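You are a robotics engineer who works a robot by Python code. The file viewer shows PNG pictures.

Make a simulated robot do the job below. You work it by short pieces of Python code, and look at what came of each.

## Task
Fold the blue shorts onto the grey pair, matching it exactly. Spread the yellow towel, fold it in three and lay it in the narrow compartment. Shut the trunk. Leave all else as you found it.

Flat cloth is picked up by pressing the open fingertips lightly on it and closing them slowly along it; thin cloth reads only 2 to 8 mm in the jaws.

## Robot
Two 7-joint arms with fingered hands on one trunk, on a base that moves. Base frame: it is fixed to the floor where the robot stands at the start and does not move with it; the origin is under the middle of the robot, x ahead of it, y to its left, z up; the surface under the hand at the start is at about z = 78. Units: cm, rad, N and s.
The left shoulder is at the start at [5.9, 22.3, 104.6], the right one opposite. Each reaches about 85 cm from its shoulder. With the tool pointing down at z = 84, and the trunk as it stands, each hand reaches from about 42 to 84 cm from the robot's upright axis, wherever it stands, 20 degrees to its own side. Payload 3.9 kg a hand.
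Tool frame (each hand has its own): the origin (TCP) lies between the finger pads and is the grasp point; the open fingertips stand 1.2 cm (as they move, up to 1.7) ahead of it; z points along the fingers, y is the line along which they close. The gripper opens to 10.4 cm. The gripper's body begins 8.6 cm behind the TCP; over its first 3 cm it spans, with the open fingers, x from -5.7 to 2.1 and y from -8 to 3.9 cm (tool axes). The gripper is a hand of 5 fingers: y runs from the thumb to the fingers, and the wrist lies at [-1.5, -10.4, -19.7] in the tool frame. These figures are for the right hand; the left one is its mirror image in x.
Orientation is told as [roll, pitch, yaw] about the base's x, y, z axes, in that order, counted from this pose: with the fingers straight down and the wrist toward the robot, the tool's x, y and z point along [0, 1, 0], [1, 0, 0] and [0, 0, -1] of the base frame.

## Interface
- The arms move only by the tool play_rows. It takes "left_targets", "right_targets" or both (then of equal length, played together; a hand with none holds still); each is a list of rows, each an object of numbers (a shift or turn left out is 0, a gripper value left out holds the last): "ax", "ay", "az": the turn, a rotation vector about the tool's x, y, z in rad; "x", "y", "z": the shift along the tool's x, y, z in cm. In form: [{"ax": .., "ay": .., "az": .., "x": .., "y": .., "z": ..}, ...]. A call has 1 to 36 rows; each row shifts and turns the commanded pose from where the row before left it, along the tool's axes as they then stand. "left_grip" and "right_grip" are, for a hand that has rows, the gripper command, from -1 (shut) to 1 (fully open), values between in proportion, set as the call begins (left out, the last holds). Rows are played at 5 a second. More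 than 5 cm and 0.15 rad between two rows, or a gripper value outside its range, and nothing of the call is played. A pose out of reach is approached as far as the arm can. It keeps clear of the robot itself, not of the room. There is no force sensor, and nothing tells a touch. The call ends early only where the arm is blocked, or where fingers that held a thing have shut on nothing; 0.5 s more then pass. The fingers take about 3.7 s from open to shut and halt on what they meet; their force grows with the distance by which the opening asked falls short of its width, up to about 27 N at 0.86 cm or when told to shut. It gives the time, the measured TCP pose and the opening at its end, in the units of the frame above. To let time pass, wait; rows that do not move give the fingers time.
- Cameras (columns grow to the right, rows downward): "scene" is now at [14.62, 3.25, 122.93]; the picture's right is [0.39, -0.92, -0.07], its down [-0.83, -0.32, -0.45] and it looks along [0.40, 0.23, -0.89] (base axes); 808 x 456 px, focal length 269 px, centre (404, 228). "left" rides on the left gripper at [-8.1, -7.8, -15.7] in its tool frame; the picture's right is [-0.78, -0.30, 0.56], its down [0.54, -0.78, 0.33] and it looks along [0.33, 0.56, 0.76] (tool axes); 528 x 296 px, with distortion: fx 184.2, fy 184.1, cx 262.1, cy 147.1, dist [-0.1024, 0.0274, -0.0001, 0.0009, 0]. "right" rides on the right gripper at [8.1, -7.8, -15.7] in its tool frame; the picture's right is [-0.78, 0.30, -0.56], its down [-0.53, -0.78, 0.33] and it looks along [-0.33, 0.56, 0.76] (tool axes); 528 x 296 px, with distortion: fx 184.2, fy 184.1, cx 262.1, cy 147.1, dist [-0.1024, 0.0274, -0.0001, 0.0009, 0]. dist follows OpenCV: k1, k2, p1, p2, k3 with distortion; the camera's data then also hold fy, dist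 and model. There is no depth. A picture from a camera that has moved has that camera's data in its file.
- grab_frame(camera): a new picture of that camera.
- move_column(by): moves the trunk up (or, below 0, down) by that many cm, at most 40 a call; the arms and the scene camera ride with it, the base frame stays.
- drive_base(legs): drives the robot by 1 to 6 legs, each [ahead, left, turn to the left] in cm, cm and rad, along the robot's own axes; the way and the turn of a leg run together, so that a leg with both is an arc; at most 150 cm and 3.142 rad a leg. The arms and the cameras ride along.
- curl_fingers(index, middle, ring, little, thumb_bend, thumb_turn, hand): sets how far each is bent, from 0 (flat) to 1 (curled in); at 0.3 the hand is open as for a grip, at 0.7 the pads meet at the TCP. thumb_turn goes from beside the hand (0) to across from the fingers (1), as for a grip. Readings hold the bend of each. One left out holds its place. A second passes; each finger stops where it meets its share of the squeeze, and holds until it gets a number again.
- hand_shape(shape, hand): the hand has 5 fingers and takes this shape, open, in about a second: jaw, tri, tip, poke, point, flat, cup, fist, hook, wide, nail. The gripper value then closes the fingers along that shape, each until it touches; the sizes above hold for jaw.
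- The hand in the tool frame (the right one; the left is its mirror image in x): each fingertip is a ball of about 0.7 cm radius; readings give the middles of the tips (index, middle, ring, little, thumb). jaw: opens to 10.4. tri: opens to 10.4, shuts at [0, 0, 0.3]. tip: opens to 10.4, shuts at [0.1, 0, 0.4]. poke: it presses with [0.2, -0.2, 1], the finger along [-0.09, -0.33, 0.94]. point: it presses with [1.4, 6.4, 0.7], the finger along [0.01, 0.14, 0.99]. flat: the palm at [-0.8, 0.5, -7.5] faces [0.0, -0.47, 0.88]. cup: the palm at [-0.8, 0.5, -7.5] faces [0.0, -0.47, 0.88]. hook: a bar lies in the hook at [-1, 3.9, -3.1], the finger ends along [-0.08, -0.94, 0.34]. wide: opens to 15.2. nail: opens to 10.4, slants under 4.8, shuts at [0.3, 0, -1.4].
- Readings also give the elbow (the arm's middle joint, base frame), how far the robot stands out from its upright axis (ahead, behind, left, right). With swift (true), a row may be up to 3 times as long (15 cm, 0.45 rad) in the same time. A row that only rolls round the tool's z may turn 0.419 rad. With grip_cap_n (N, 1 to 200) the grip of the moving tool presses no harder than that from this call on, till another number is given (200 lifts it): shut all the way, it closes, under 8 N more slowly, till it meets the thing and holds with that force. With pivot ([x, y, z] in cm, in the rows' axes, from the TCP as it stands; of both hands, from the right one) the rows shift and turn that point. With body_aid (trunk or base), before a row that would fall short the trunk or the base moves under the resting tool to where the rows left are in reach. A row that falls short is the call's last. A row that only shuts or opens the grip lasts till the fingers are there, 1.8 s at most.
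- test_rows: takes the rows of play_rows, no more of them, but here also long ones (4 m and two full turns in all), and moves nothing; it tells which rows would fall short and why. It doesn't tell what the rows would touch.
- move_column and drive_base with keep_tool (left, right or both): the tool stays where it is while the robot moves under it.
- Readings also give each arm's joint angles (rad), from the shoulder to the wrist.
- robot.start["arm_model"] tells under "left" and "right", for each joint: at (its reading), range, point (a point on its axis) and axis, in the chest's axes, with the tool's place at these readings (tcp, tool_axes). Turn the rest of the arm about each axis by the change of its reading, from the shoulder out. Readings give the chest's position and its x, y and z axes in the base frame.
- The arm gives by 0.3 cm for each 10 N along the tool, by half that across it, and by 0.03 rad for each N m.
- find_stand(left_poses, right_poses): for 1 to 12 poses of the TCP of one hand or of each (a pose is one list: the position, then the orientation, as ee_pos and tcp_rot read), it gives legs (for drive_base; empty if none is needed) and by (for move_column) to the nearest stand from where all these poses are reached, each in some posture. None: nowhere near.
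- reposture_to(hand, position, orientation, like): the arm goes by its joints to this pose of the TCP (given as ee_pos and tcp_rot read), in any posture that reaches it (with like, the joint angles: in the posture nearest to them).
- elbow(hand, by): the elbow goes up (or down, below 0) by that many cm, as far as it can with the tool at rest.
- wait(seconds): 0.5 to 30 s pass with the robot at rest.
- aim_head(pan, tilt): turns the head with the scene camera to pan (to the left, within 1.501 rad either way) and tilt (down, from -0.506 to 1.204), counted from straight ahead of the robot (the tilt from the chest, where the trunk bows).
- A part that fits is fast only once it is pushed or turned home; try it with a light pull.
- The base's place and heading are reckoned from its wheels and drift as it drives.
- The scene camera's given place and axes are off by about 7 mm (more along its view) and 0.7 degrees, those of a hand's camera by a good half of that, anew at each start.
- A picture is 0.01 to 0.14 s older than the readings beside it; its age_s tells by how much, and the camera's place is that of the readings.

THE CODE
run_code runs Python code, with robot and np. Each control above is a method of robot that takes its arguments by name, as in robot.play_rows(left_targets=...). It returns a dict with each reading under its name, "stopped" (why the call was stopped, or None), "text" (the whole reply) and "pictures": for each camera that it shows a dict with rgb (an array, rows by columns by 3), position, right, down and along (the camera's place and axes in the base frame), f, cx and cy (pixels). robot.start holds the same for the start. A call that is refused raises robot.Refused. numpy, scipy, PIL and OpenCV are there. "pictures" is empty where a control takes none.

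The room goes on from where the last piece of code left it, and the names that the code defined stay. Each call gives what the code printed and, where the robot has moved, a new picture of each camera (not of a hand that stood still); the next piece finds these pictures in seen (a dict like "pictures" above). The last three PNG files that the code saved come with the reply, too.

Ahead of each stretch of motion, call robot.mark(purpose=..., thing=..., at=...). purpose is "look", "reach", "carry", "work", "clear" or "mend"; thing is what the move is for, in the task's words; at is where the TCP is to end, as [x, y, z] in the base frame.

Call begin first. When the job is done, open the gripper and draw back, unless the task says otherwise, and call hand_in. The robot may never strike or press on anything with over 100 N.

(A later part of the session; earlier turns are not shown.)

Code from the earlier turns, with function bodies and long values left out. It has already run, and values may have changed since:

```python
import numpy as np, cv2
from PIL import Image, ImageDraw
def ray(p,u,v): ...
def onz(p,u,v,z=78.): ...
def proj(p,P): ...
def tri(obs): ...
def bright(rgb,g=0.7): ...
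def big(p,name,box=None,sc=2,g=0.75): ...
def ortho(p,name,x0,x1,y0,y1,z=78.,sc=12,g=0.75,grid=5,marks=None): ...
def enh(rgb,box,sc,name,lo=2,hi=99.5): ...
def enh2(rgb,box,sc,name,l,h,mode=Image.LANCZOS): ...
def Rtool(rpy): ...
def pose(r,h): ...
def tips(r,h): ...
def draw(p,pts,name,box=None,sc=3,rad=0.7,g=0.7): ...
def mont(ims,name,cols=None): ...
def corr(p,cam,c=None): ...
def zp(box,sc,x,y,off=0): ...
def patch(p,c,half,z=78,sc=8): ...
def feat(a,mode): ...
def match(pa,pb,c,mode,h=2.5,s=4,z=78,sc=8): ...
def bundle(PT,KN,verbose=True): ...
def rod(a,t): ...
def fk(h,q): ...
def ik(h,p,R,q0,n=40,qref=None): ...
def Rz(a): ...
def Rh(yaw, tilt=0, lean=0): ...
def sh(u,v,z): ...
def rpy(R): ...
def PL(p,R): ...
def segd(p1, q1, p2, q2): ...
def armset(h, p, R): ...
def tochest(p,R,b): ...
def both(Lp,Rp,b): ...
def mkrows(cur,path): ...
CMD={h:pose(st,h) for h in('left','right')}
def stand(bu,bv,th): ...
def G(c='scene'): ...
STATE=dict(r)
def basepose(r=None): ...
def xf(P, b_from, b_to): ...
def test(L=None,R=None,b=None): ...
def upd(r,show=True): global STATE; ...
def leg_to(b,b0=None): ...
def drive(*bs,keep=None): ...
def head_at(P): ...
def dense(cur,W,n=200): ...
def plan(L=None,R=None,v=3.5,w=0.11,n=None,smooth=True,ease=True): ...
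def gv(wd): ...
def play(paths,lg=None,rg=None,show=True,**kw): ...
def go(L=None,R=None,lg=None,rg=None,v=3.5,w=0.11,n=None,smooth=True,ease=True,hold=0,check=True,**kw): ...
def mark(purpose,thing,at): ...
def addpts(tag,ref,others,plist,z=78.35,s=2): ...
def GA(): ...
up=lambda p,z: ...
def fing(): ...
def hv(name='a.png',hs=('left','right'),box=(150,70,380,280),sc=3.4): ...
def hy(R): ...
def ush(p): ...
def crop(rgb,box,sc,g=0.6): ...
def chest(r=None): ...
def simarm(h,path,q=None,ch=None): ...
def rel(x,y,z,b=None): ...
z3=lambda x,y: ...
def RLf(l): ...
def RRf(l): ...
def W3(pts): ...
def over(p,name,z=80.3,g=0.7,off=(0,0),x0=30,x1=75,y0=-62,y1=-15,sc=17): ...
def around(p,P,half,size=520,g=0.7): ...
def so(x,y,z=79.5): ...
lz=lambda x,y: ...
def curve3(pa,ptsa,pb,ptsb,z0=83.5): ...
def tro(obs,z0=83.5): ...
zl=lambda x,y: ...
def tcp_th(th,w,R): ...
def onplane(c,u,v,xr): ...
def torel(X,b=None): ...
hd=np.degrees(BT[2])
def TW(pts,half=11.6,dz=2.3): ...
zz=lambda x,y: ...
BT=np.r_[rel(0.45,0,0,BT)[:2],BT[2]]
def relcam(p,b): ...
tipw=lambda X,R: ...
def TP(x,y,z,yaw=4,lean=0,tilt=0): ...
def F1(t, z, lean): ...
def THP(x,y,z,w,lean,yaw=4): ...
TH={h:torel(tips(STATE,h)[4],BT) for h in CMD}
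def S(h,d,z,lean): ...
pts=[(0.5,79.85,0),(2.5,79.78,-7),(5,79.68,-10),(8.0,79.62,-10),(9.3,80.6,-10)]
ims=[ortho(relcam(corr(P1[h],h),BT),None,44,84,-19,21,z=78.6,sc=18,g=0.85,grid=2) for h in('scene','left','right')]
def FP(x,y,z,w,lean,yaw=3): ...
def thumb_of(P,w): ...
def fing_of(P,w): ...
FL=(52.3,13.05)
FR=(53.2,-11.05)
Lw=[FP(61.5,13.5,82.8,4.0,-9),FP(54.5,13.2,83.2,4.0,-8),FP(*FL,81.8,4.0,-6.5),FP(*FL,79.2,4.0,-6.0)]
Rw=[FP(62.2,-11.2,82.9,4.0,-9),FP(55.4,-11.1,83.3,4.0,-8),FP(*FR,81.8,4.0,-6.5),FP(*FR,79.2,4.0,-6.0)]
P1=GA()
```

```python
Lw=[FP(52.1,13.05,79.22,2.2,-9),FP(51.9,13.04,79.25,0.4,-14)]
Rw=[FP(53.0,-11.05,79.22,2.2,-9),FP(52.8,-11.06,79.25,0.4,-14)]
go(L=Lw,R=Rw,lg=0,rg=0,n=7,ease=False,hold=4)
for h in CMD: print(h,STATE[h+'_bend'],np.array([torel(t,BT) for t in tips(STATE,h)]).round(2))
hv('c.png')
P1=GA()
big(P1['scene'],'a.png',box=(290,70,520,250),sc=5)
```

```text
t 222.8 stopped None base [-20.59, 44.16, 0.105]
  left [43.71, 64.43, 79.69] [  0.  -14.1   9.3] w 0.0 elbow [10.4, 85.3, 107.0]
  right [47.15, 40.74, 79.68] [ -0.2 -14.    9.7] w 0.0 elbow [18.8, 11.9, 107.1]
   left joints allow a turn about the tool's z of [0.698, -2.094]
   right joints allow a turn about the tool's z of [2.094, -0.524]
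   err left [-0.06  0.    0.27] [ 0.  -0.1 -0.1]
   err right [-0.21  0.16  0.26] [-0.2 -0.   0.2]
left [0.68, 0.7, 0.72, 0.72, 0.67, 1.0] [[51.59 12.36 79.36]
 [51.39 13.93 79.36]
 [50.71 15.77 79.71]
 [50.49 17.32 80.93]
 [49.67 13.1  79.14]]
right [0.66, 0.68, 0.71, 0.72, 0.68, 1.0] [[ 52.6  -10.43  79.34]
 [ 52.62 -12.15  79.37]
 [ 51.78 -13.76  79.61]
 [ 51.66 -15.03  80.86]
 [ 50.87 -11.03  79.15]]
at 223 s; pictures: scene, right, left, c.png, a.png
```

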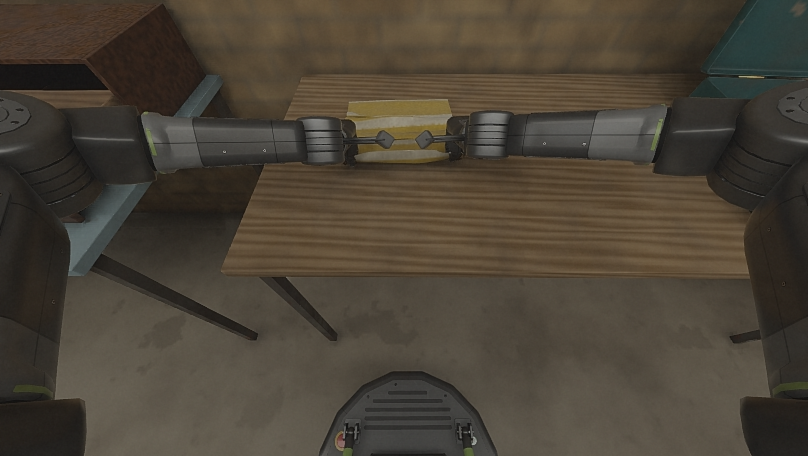

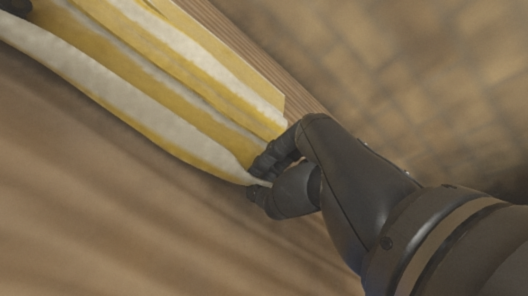

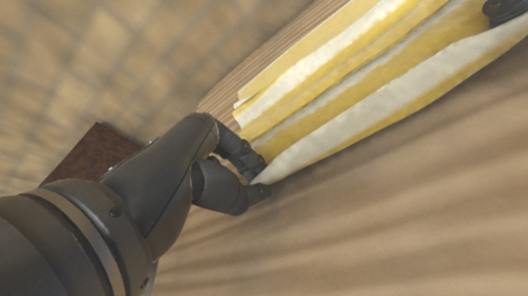

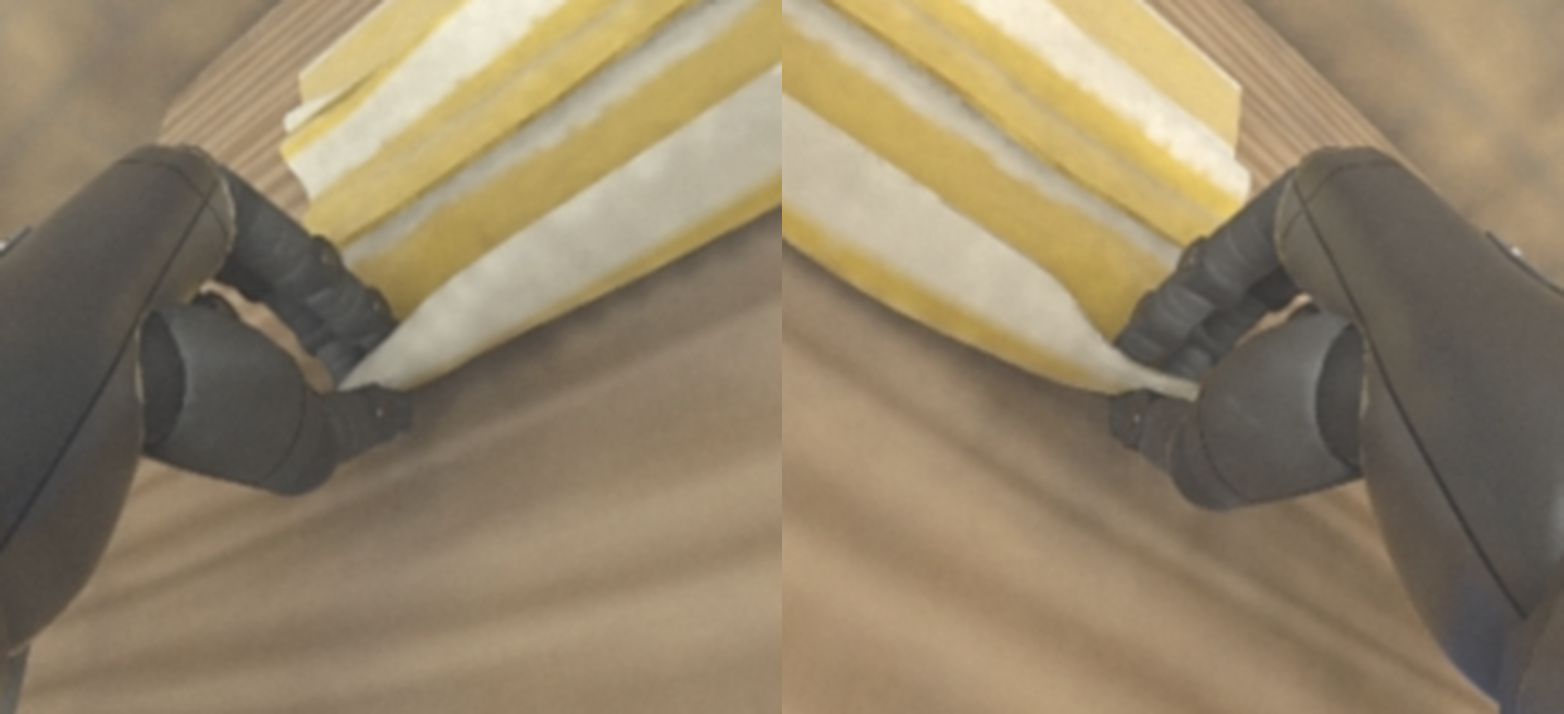

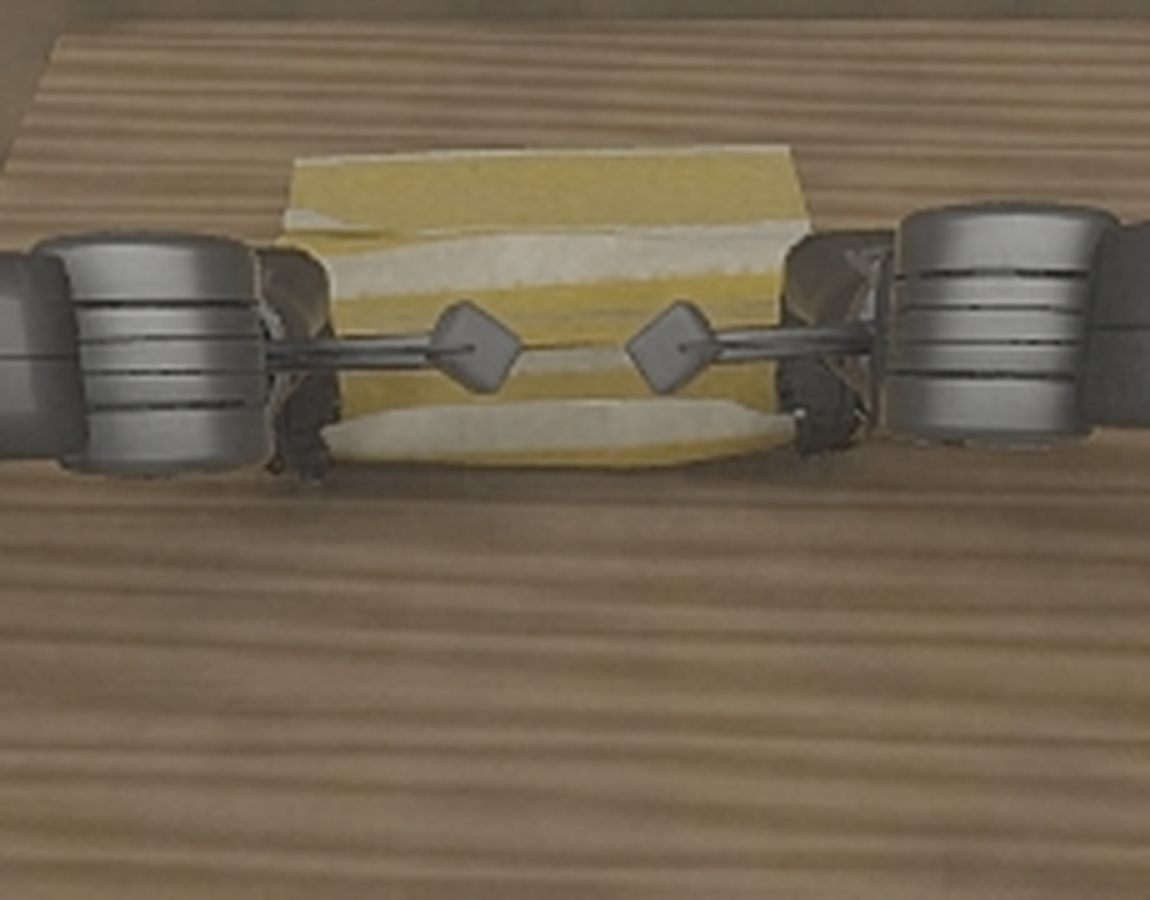

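```python
cL=torel(CMD['left'][0],BT);cR=torel(CMD['right'][0],BT);print(cL,cR)
def M(dx,z,lean,spread=0.0):
    return TP(cL[0]+dx,cL[1]+0.05*dx+spread,z,3,lean),TP(cR[0]+dx,cR[1]+0.05*dx-spread,z,3,lean)
W=[M(0.3,83.5,-11,0.1),M(3.5,92,-4,0.15),M(8.3,98.5,0,0.15)]
go(L=[w[0] for w in W],R=[w[1] for w in W],v=2.0,w=0.06,hold=3)
P1=GA()
big(P1['scene'],'a.png',box=(270,0,540,220),sc=4)
mont([crop(P1[h]['rgb'],(150,0,528,296) if h=='left' else (0,0,378,296),2.3,0.85) for h in('left','right')],'c.png',2)
```

```text
[50.91 12.99 79.42] [ 51.81 -11.11  79.42]
t 226.1 stopped None base [-20.59, 44.16, 0.105]
  left [51.9, 65.88, 98.54] [-0.3 -0.1  9.6] w 0.0 elbow [13.0, 76.8, 114.2]
  right [55.5, 41.92, 98.59] [ 0.1 -0.1  9.4] w 0.0 elbow [19.4, 23.0, 113.9]
   left joints allow a turn about the tool's z of [0.698, -0.698]
   right joints allow a turn about the tool's z of [0.524, -0.175]
   err left [-0.05 -0.04  0.04] [-0.3 -0.2  0.2]
   err right [-0.07  0.15  0.09] [ 0.1 -0.1 -0. ]
at 226 s; pictures: scene, right, left, a.png, c.png
```

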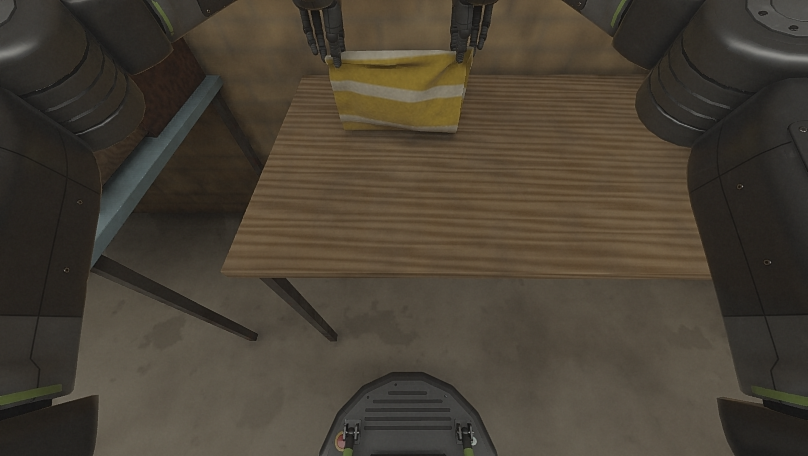

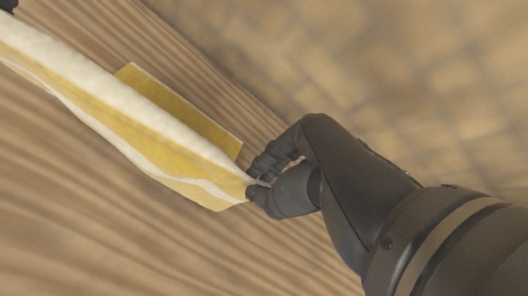

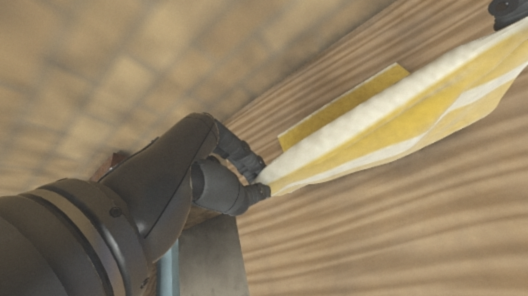

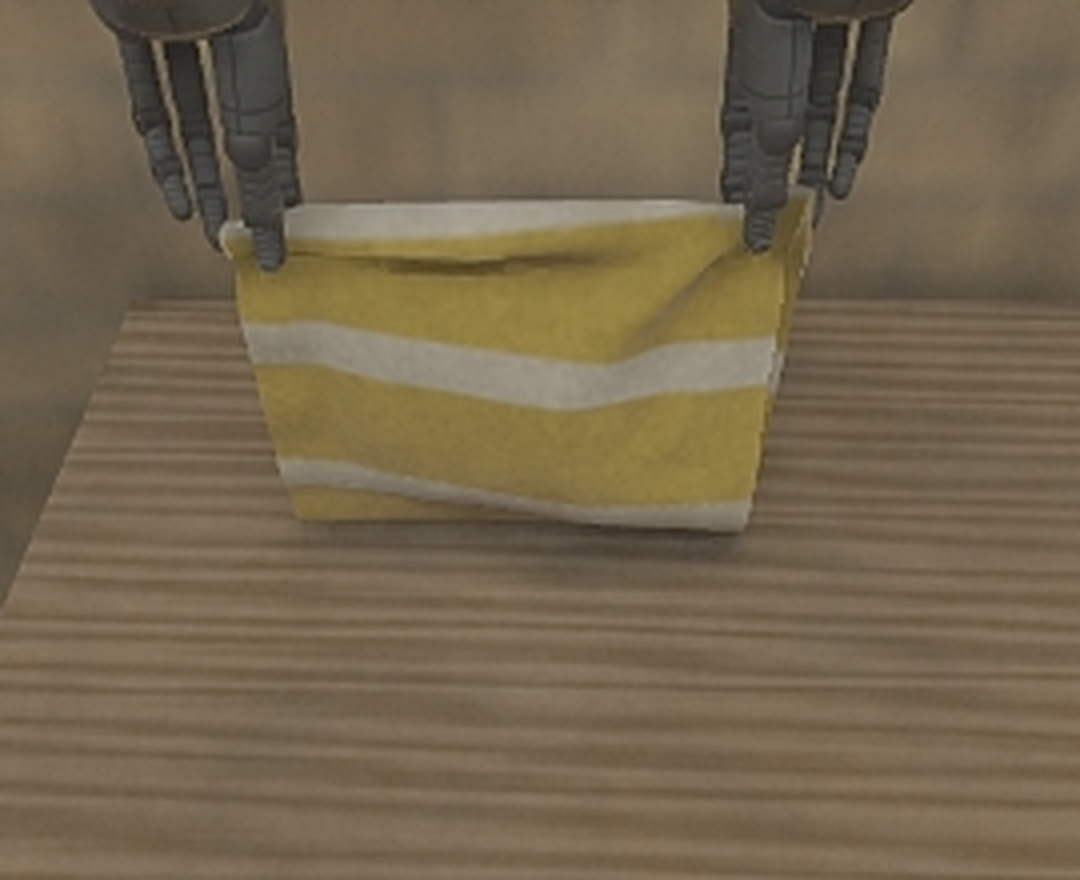

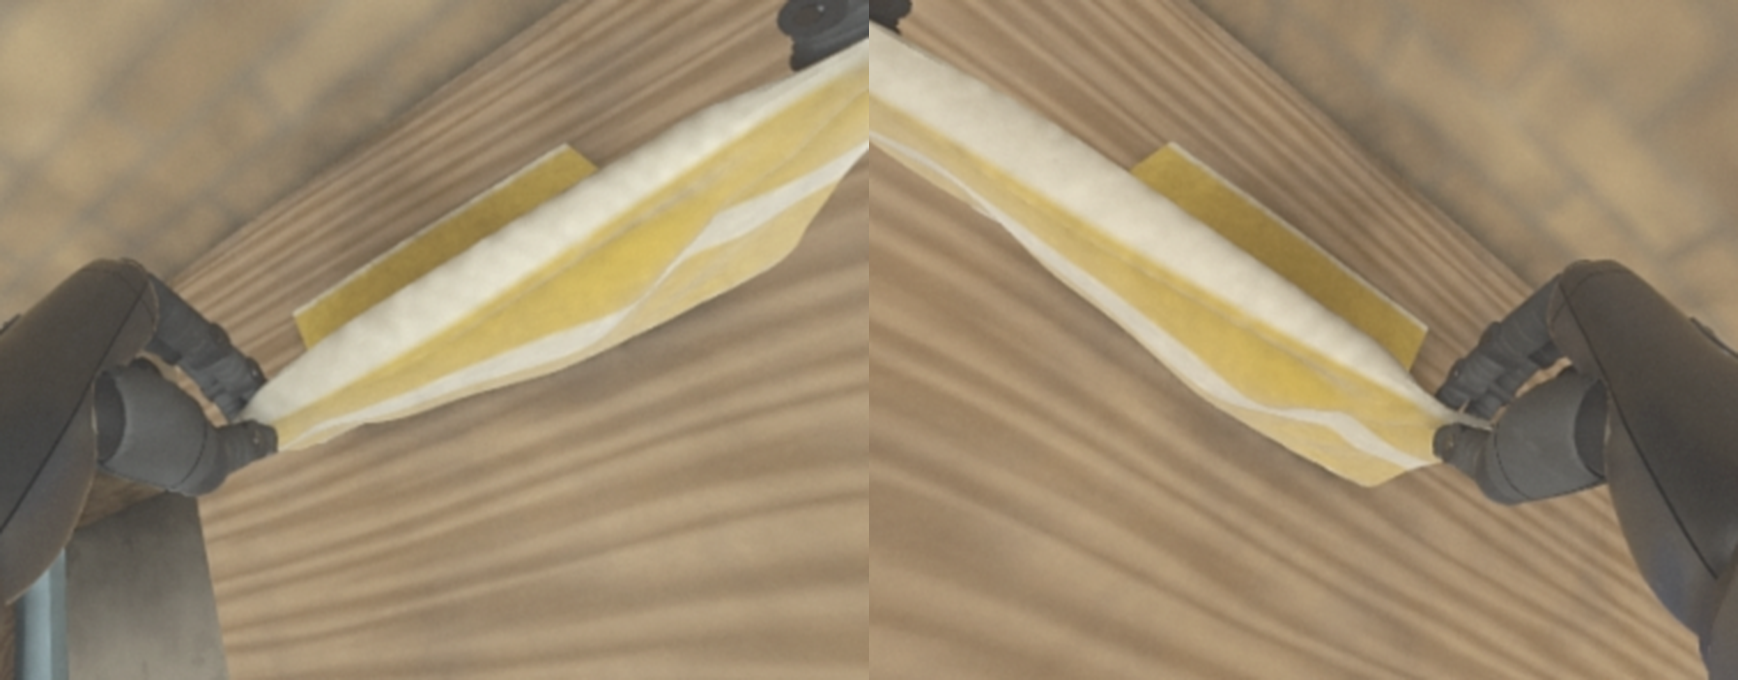

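```python
W=[M(-5,97.3,-8,0.15),M(-19.5,96.3,-10,0.15)]
go(L=[w[0] for w in W],R=[w[1] for w in W],v=2.0,w=0.06,hold=1)
P1=GA()
big(P1['scene'],'a.png',box=(270,60,540,280),sc=4)
mont([crop(P1[h]['rgb'],(150,0,528,296) if h=='left' else (0,0,378,296),2.3,0.85) for h in('left','right')],'c.png',2)
for h in P1: print(h,torel(corr(P1[h],h)['position'],BT))
```

```text
t 229.9 stopped None base [-20.59, 44.16, 0.105]
  left [24.45, 61.36, 96.34] [-0.2 -9.8  9.4] w 0.0 elbow [2.7, 89.5, 118.8]
  right [28.03, 37.34, 96.42] [  0.  -10.2   9.4] w 0.0 elbow [10.8, 3.9, 118.91]
   left joints allow a turn about the tool's z of [4.189, -1.571]
   right joints allow a turn about the tool's z of [5.236, -0.873]
   err left [-0.03 -0.07  0.04] [-0.3  0.2 -0.1]
   err right [-0.07  0.06  0.12] [ 0.  -0.2 -0. ]
scene [  0.44   0.4  124.46]
left [ 21.02   2.92 110.65]
right [ 21.5   -4.84 110.79]
at 230 s; pictures: scene, right, left, a.png, c.png
```

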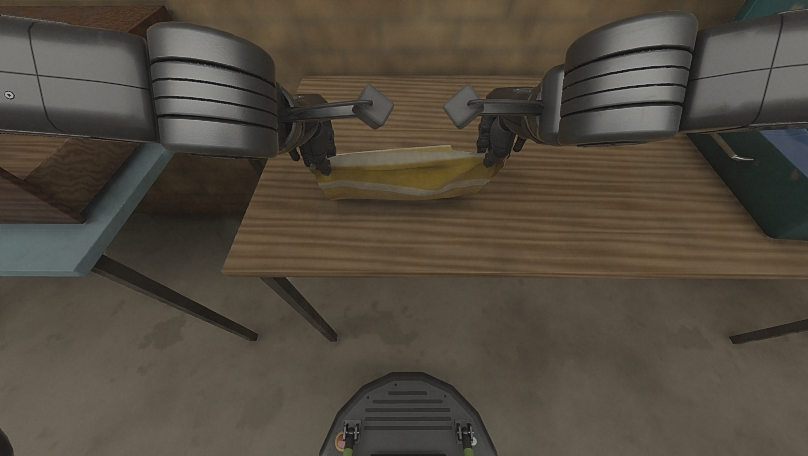

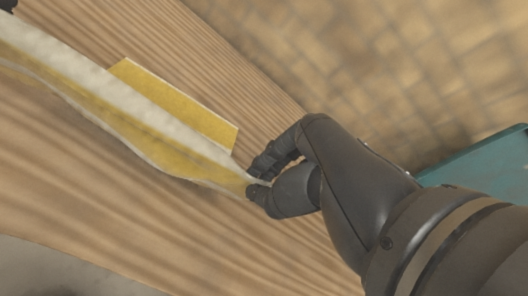

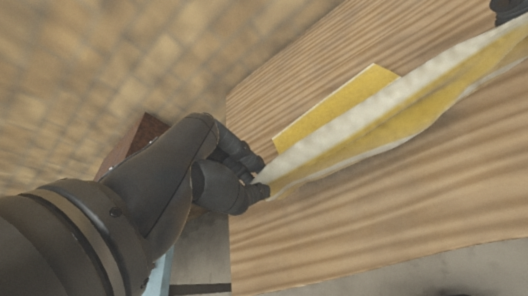

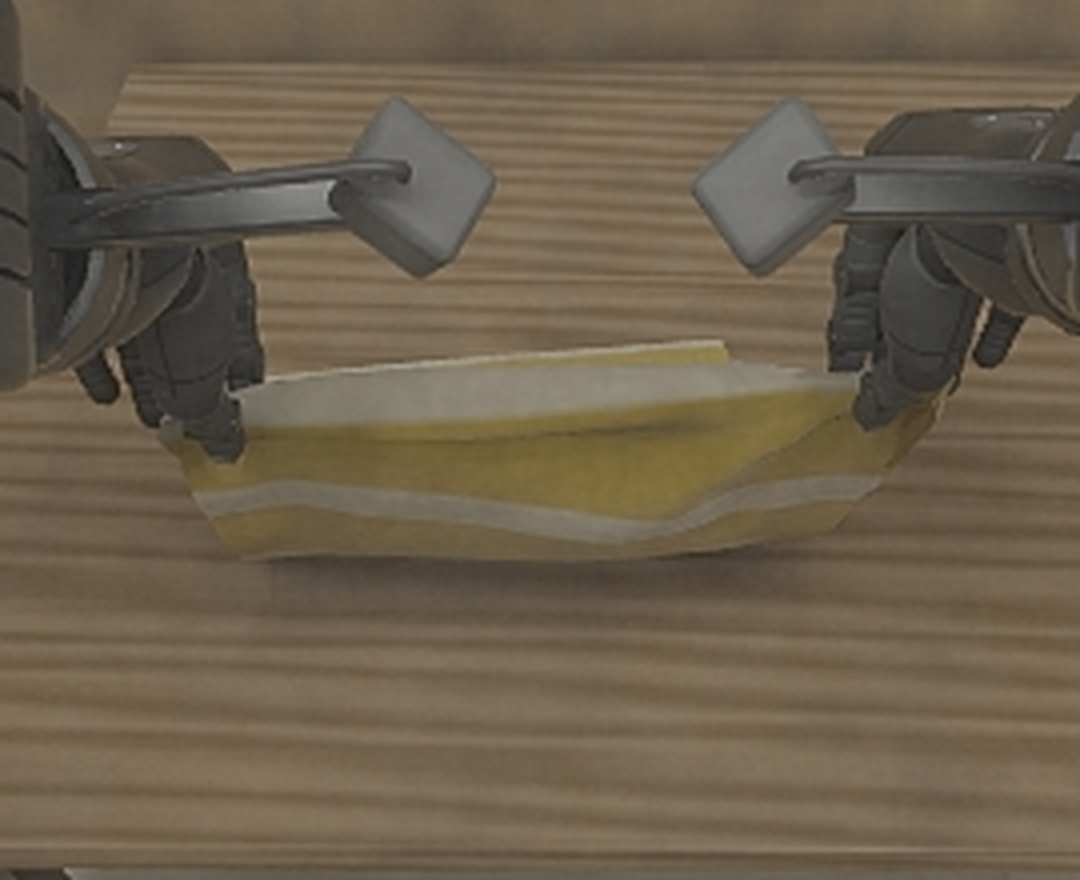

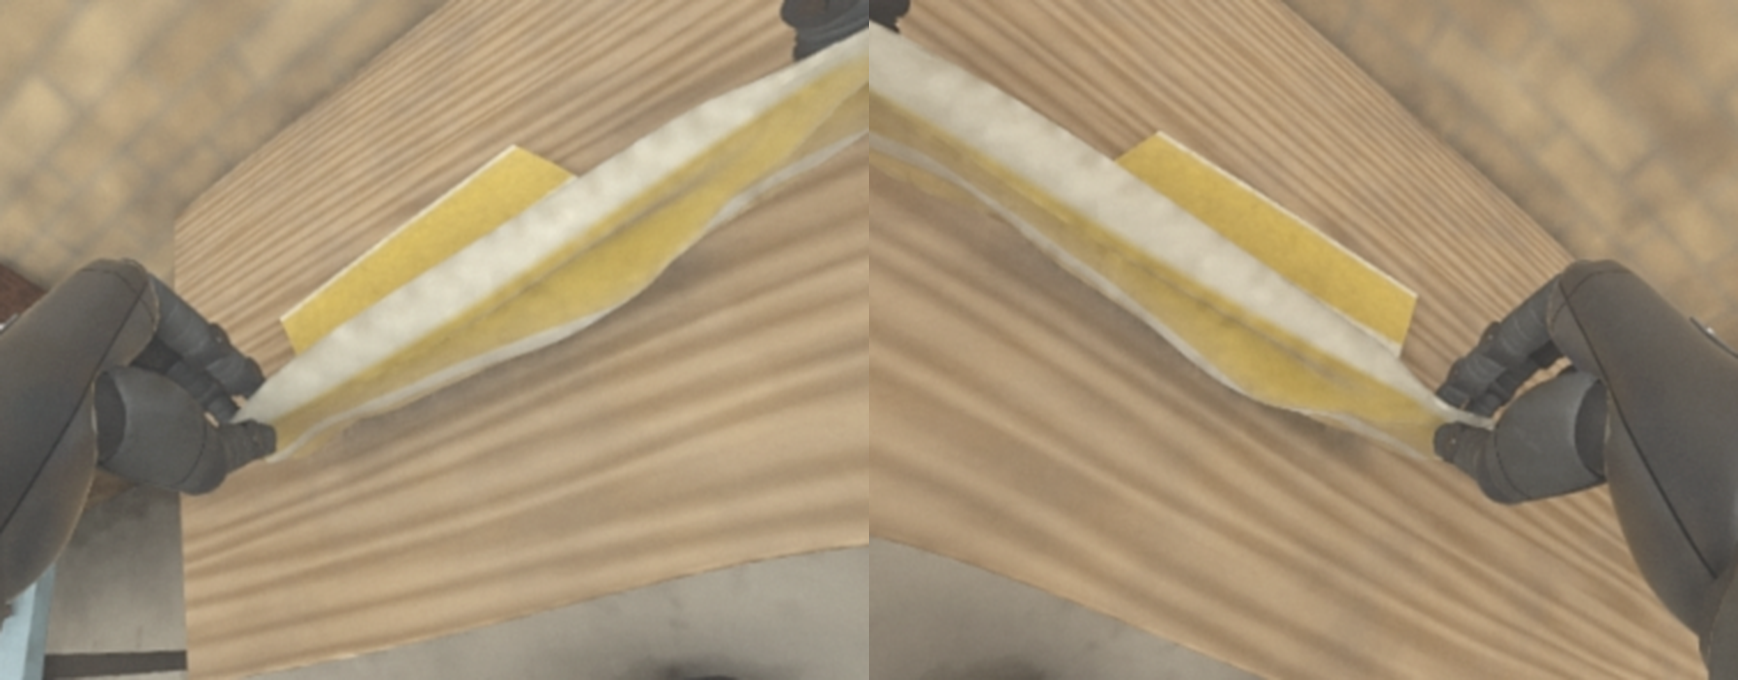

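```python
ims=[ortho(relcam(corr(P1[h],h),BT),None,36,64,-20,20,z=78.4,sc=20,g=0.85,grid=2) for h in('scene','left','right')]
mont(ims,'b.png',2)
for h in CMD: print(h,STATE[h+'_bend'],np.array([torel(t,BT) for t in tips(STATE,h)]).round(2))
```

```text
left [0.67, 0.7, 0.72, 0.72, 0.67, 1.0] [[32.21 11.48 95.98]
 [31.74 13.51 95.93]
 [31.23 14.88 96.35]
 [31.1  16.44 97.57]
 [30.15 12.17 95.78]]
right [0.66, 0.68, 0.72, 0.72, 0.69, 1.0] [[ 33.1  -11.5   96.04]
 [ 33.31 -13.2   96.08]
 [ 32.41 -14.96  96.47]
 [ 32.34 -16.27  97.6 ]
 [ 31.44 -12.36  96.03]]
at 230 s; pictures: b.png
```

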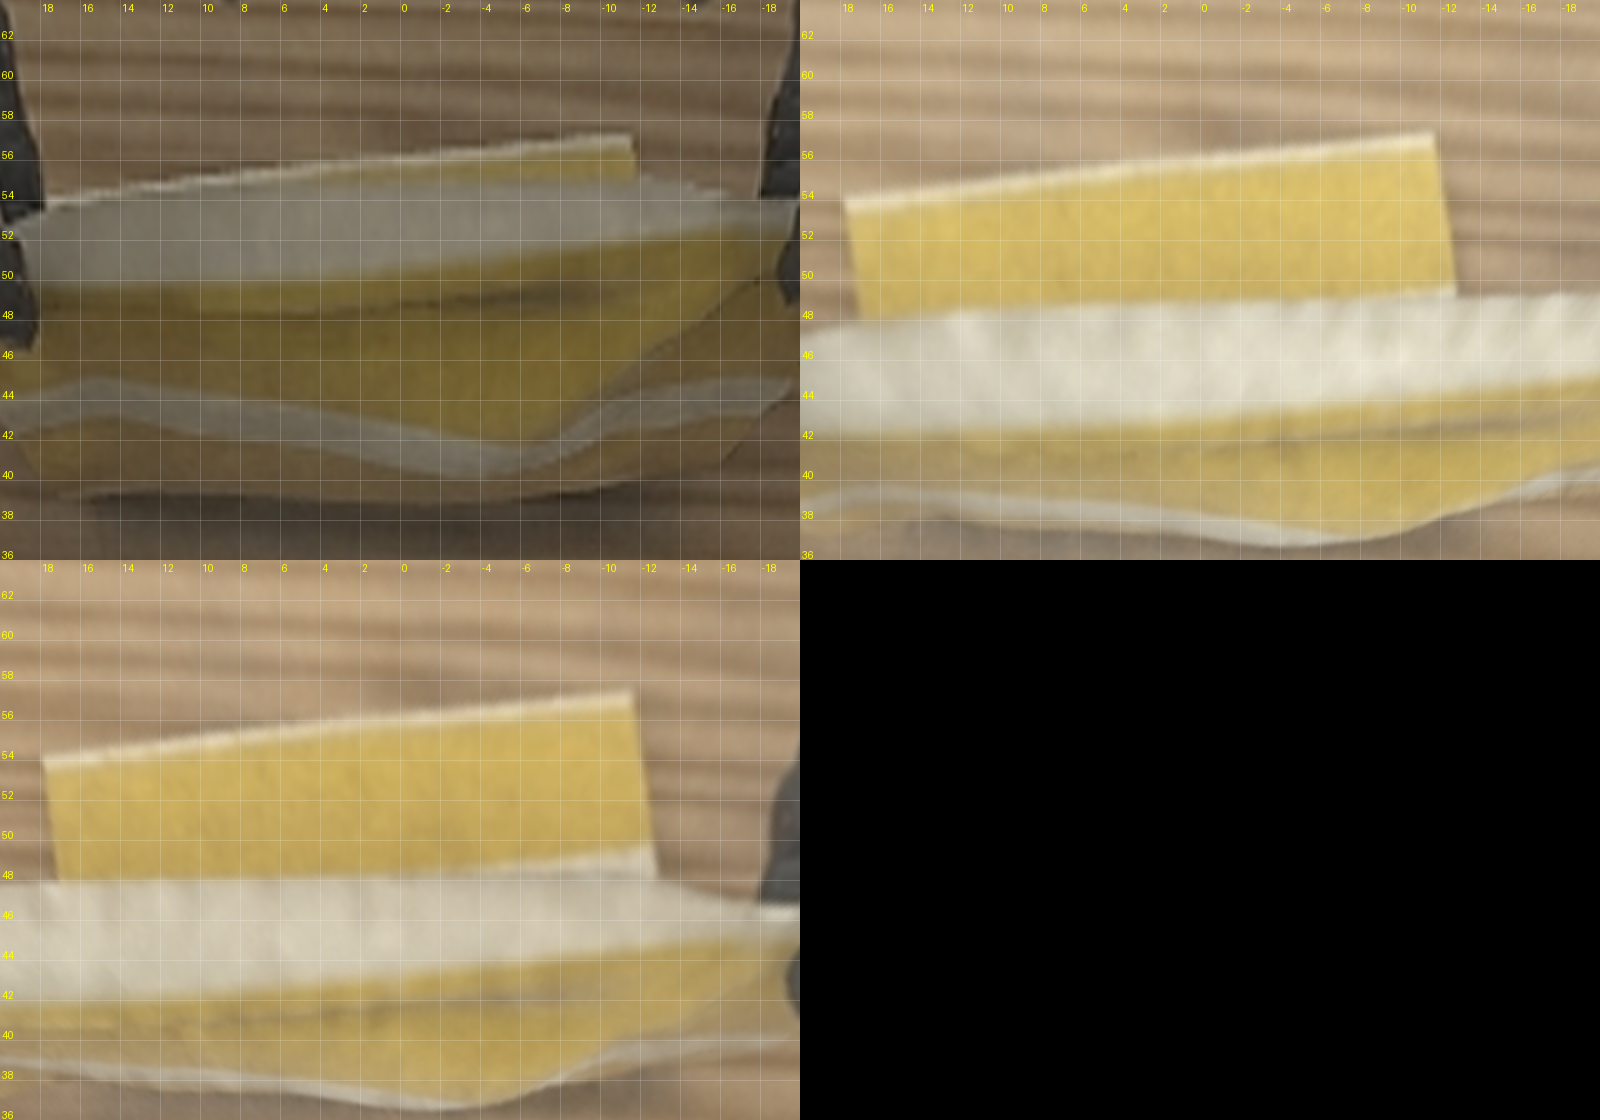

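```python
# frame of the towel's far third: origin at the middle of the far hem
HC=np.array([55.9,3.1]); ang=np.radians(6.8)
ex=np.array([np.cos(ang),np.sin(ang)]);ey=np.array([-np.sin(ang),np.cos(ang)])
def F2(d,z,lean,half=12.25,yaw=6.8,skew=0.0,off=0.0):
    # d: distance before the far hem
    a=HC-d*ex+(half+off)*ey+skew*ex; b=HC-d*ex-(half-off)*ey-skew*ex
    return TP(a[0],a[1],z,yaw,lean),TP(b[0],b[1],z,yaw,lean)
print(torel(CMD['left'][0],BT),torel(CMD['right'][0],BT))
w=F2(22.0,97.2,27,skew=0.3,yaw=5.5)
print(torel(w[0][0],BT),torel(w[1][0],BT))
print(test([w[0]],[w[1]]))
for i,h in enumerate(('left','right')):
    P=plan(**{'L' if h=='left' else 'R':[w[i]]})[h]
    o=simarm(h,P); print(h,o[-1][0].round(2),o[-1][1].round(1),round(o[-1][2],3))
mark('work','yellow towel',F2(2,80.6,20)[0][0])
go(L=[w[0]],R=[w[1]],v=2.0,w=0.08,hold=1)
P1=GA()
big(P1['scene'],'a.png',box=(270,40,540,260),sc=4)
mont([crop(P1[h]['rgb'],(150,0,528,296) if h=='left' else (0,0,378,296),2.3,0.85) for h in('left','right')],'c.png',2)
for h in P1: print(h,torel(corr(P1[h],h)['position'],BT))
```

```text
[31.41 12.16 96.3 ] [ 32.31 -12.24  96.3 ]
[32.9  12.69 97.2 ] [ 35.21 -11.7   97.2 ]
every row is in reach
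left [ 2.24  0.62 -1.79  1.7   1.82 -1.52  1.15] [  5.9  86.8 118. ] 0.0
right [ 2.24  0.52 -1.84  1.56 -1.27  1.46 -2.26] [ 15.2  10.7 118.7] 0.0
t 232.9 stopped None base [-20.59, 44.16, 0.105]
  left [25.9, 62.0, 97.29] [-0.1 26.8 11.9] w 0.0 elbow [5.9, 86.9, 117.9]
  right [30.8, 38.25, 97.31] [ 0.1 26.8 12.2] w 0.0 elbow [15.0, 10.5, 118.6]
   left joints allow a turn about the tool's z of [2.269, -1.571]
   right joints allow a turn about the tool's z of [1.571, -0.698]
   err left [-0.   -0.12  0.09] [-0.1 -0.2  0.1]
   err right [-0.12  0.12  0.11] [ 0.1 -0.2  0.2]
scene [  0.61   0.42 124.32]
left [ 33.51   3.92 115.27]
right [ 34.63  -3.75 115.03]
at 233 s; pictures: scene, right, left, a.png, c.png
```

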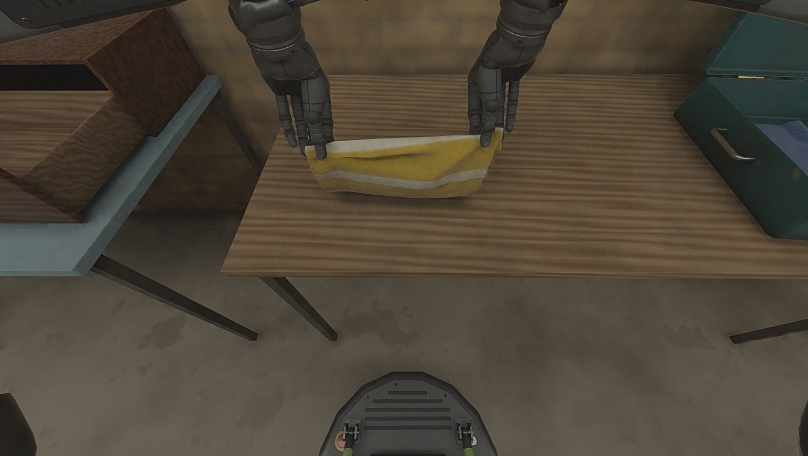

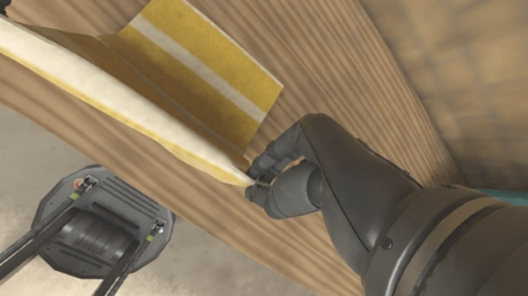

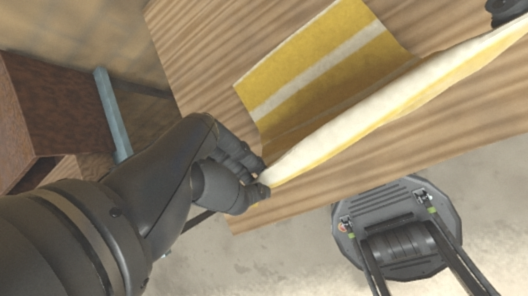

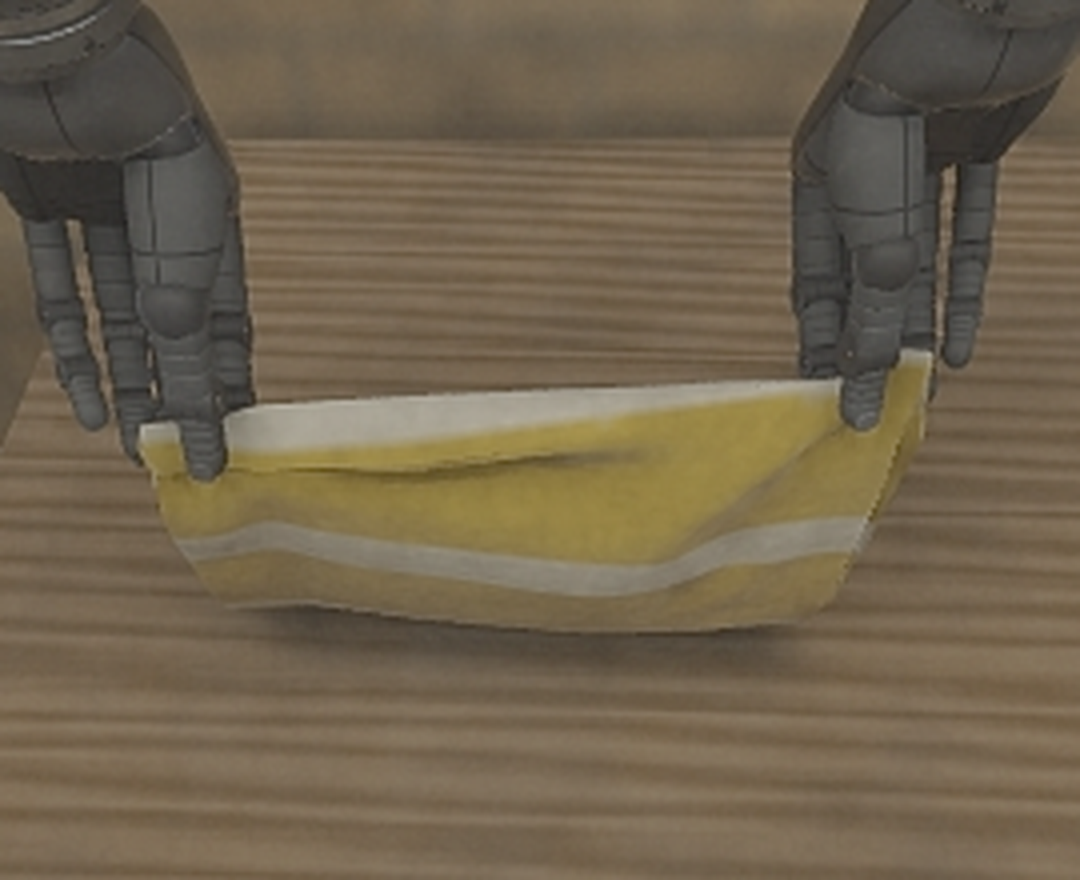

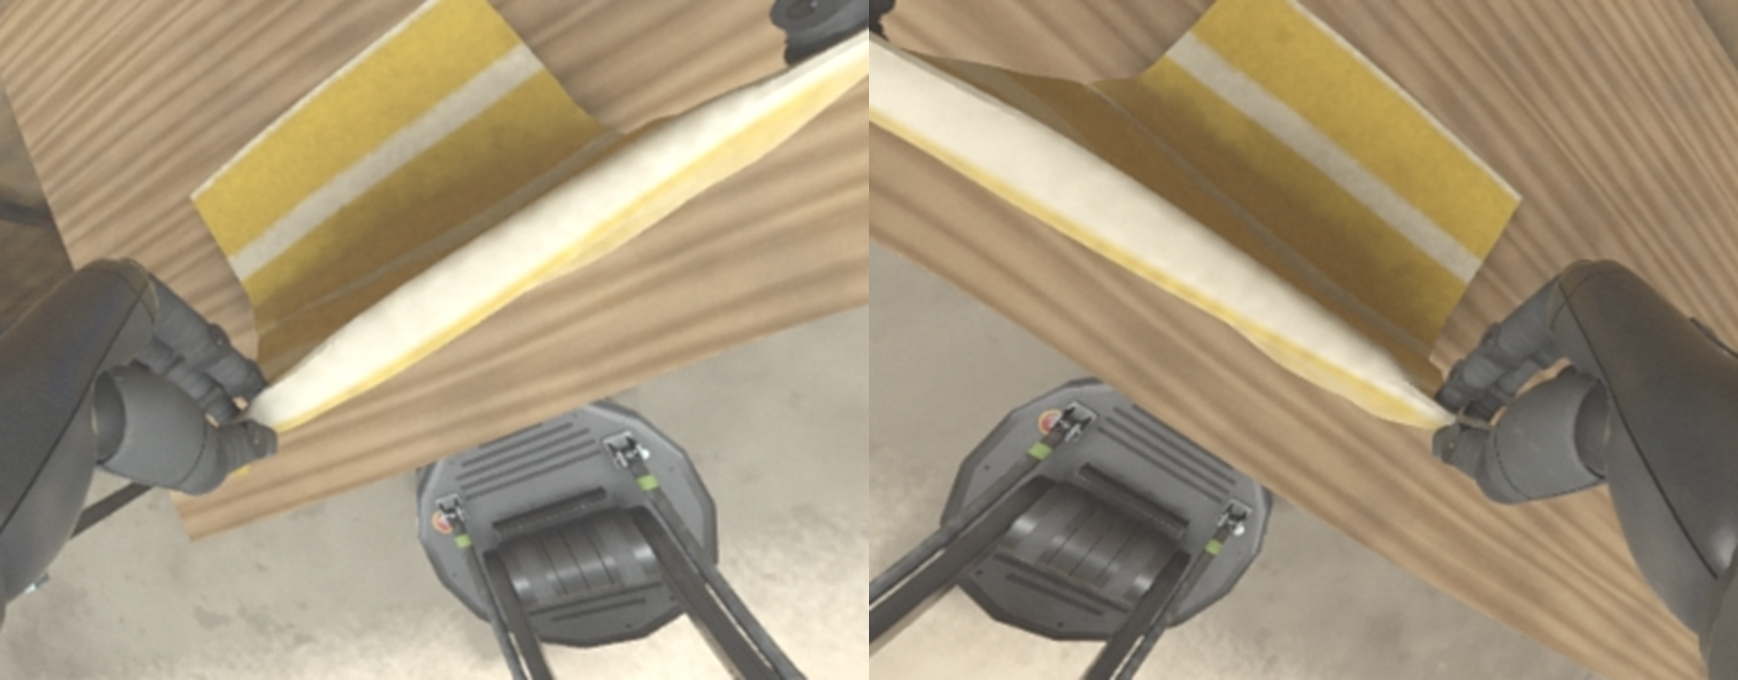

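```python
def stretch(rgb,box,sc,lo=40,hi=190):
    a=rgb[box[1]:box[3],box[0]:box[2]].astype(float)
    a=np.clip((a-lo)/(hi-lo),0,1)*255
    im=Image.fromarray(a.astype(np.uint8)); return im.resize((int(im.width*sc),int(im.height*sc)),Image.BICUBIC)
avg={h:np.mean([G(h)['rgb'].astype(float) for _ in range(4)],0) for h in('left','right')}
stretch(avg['right'],(0,0,290,200),5.5,20,170).save('a.png')
stretch(avg['left'],(220,0,510,200),5.5,20,170).save('b.png')
```

```text
at 233 s; pictures: a.png, b.png
```

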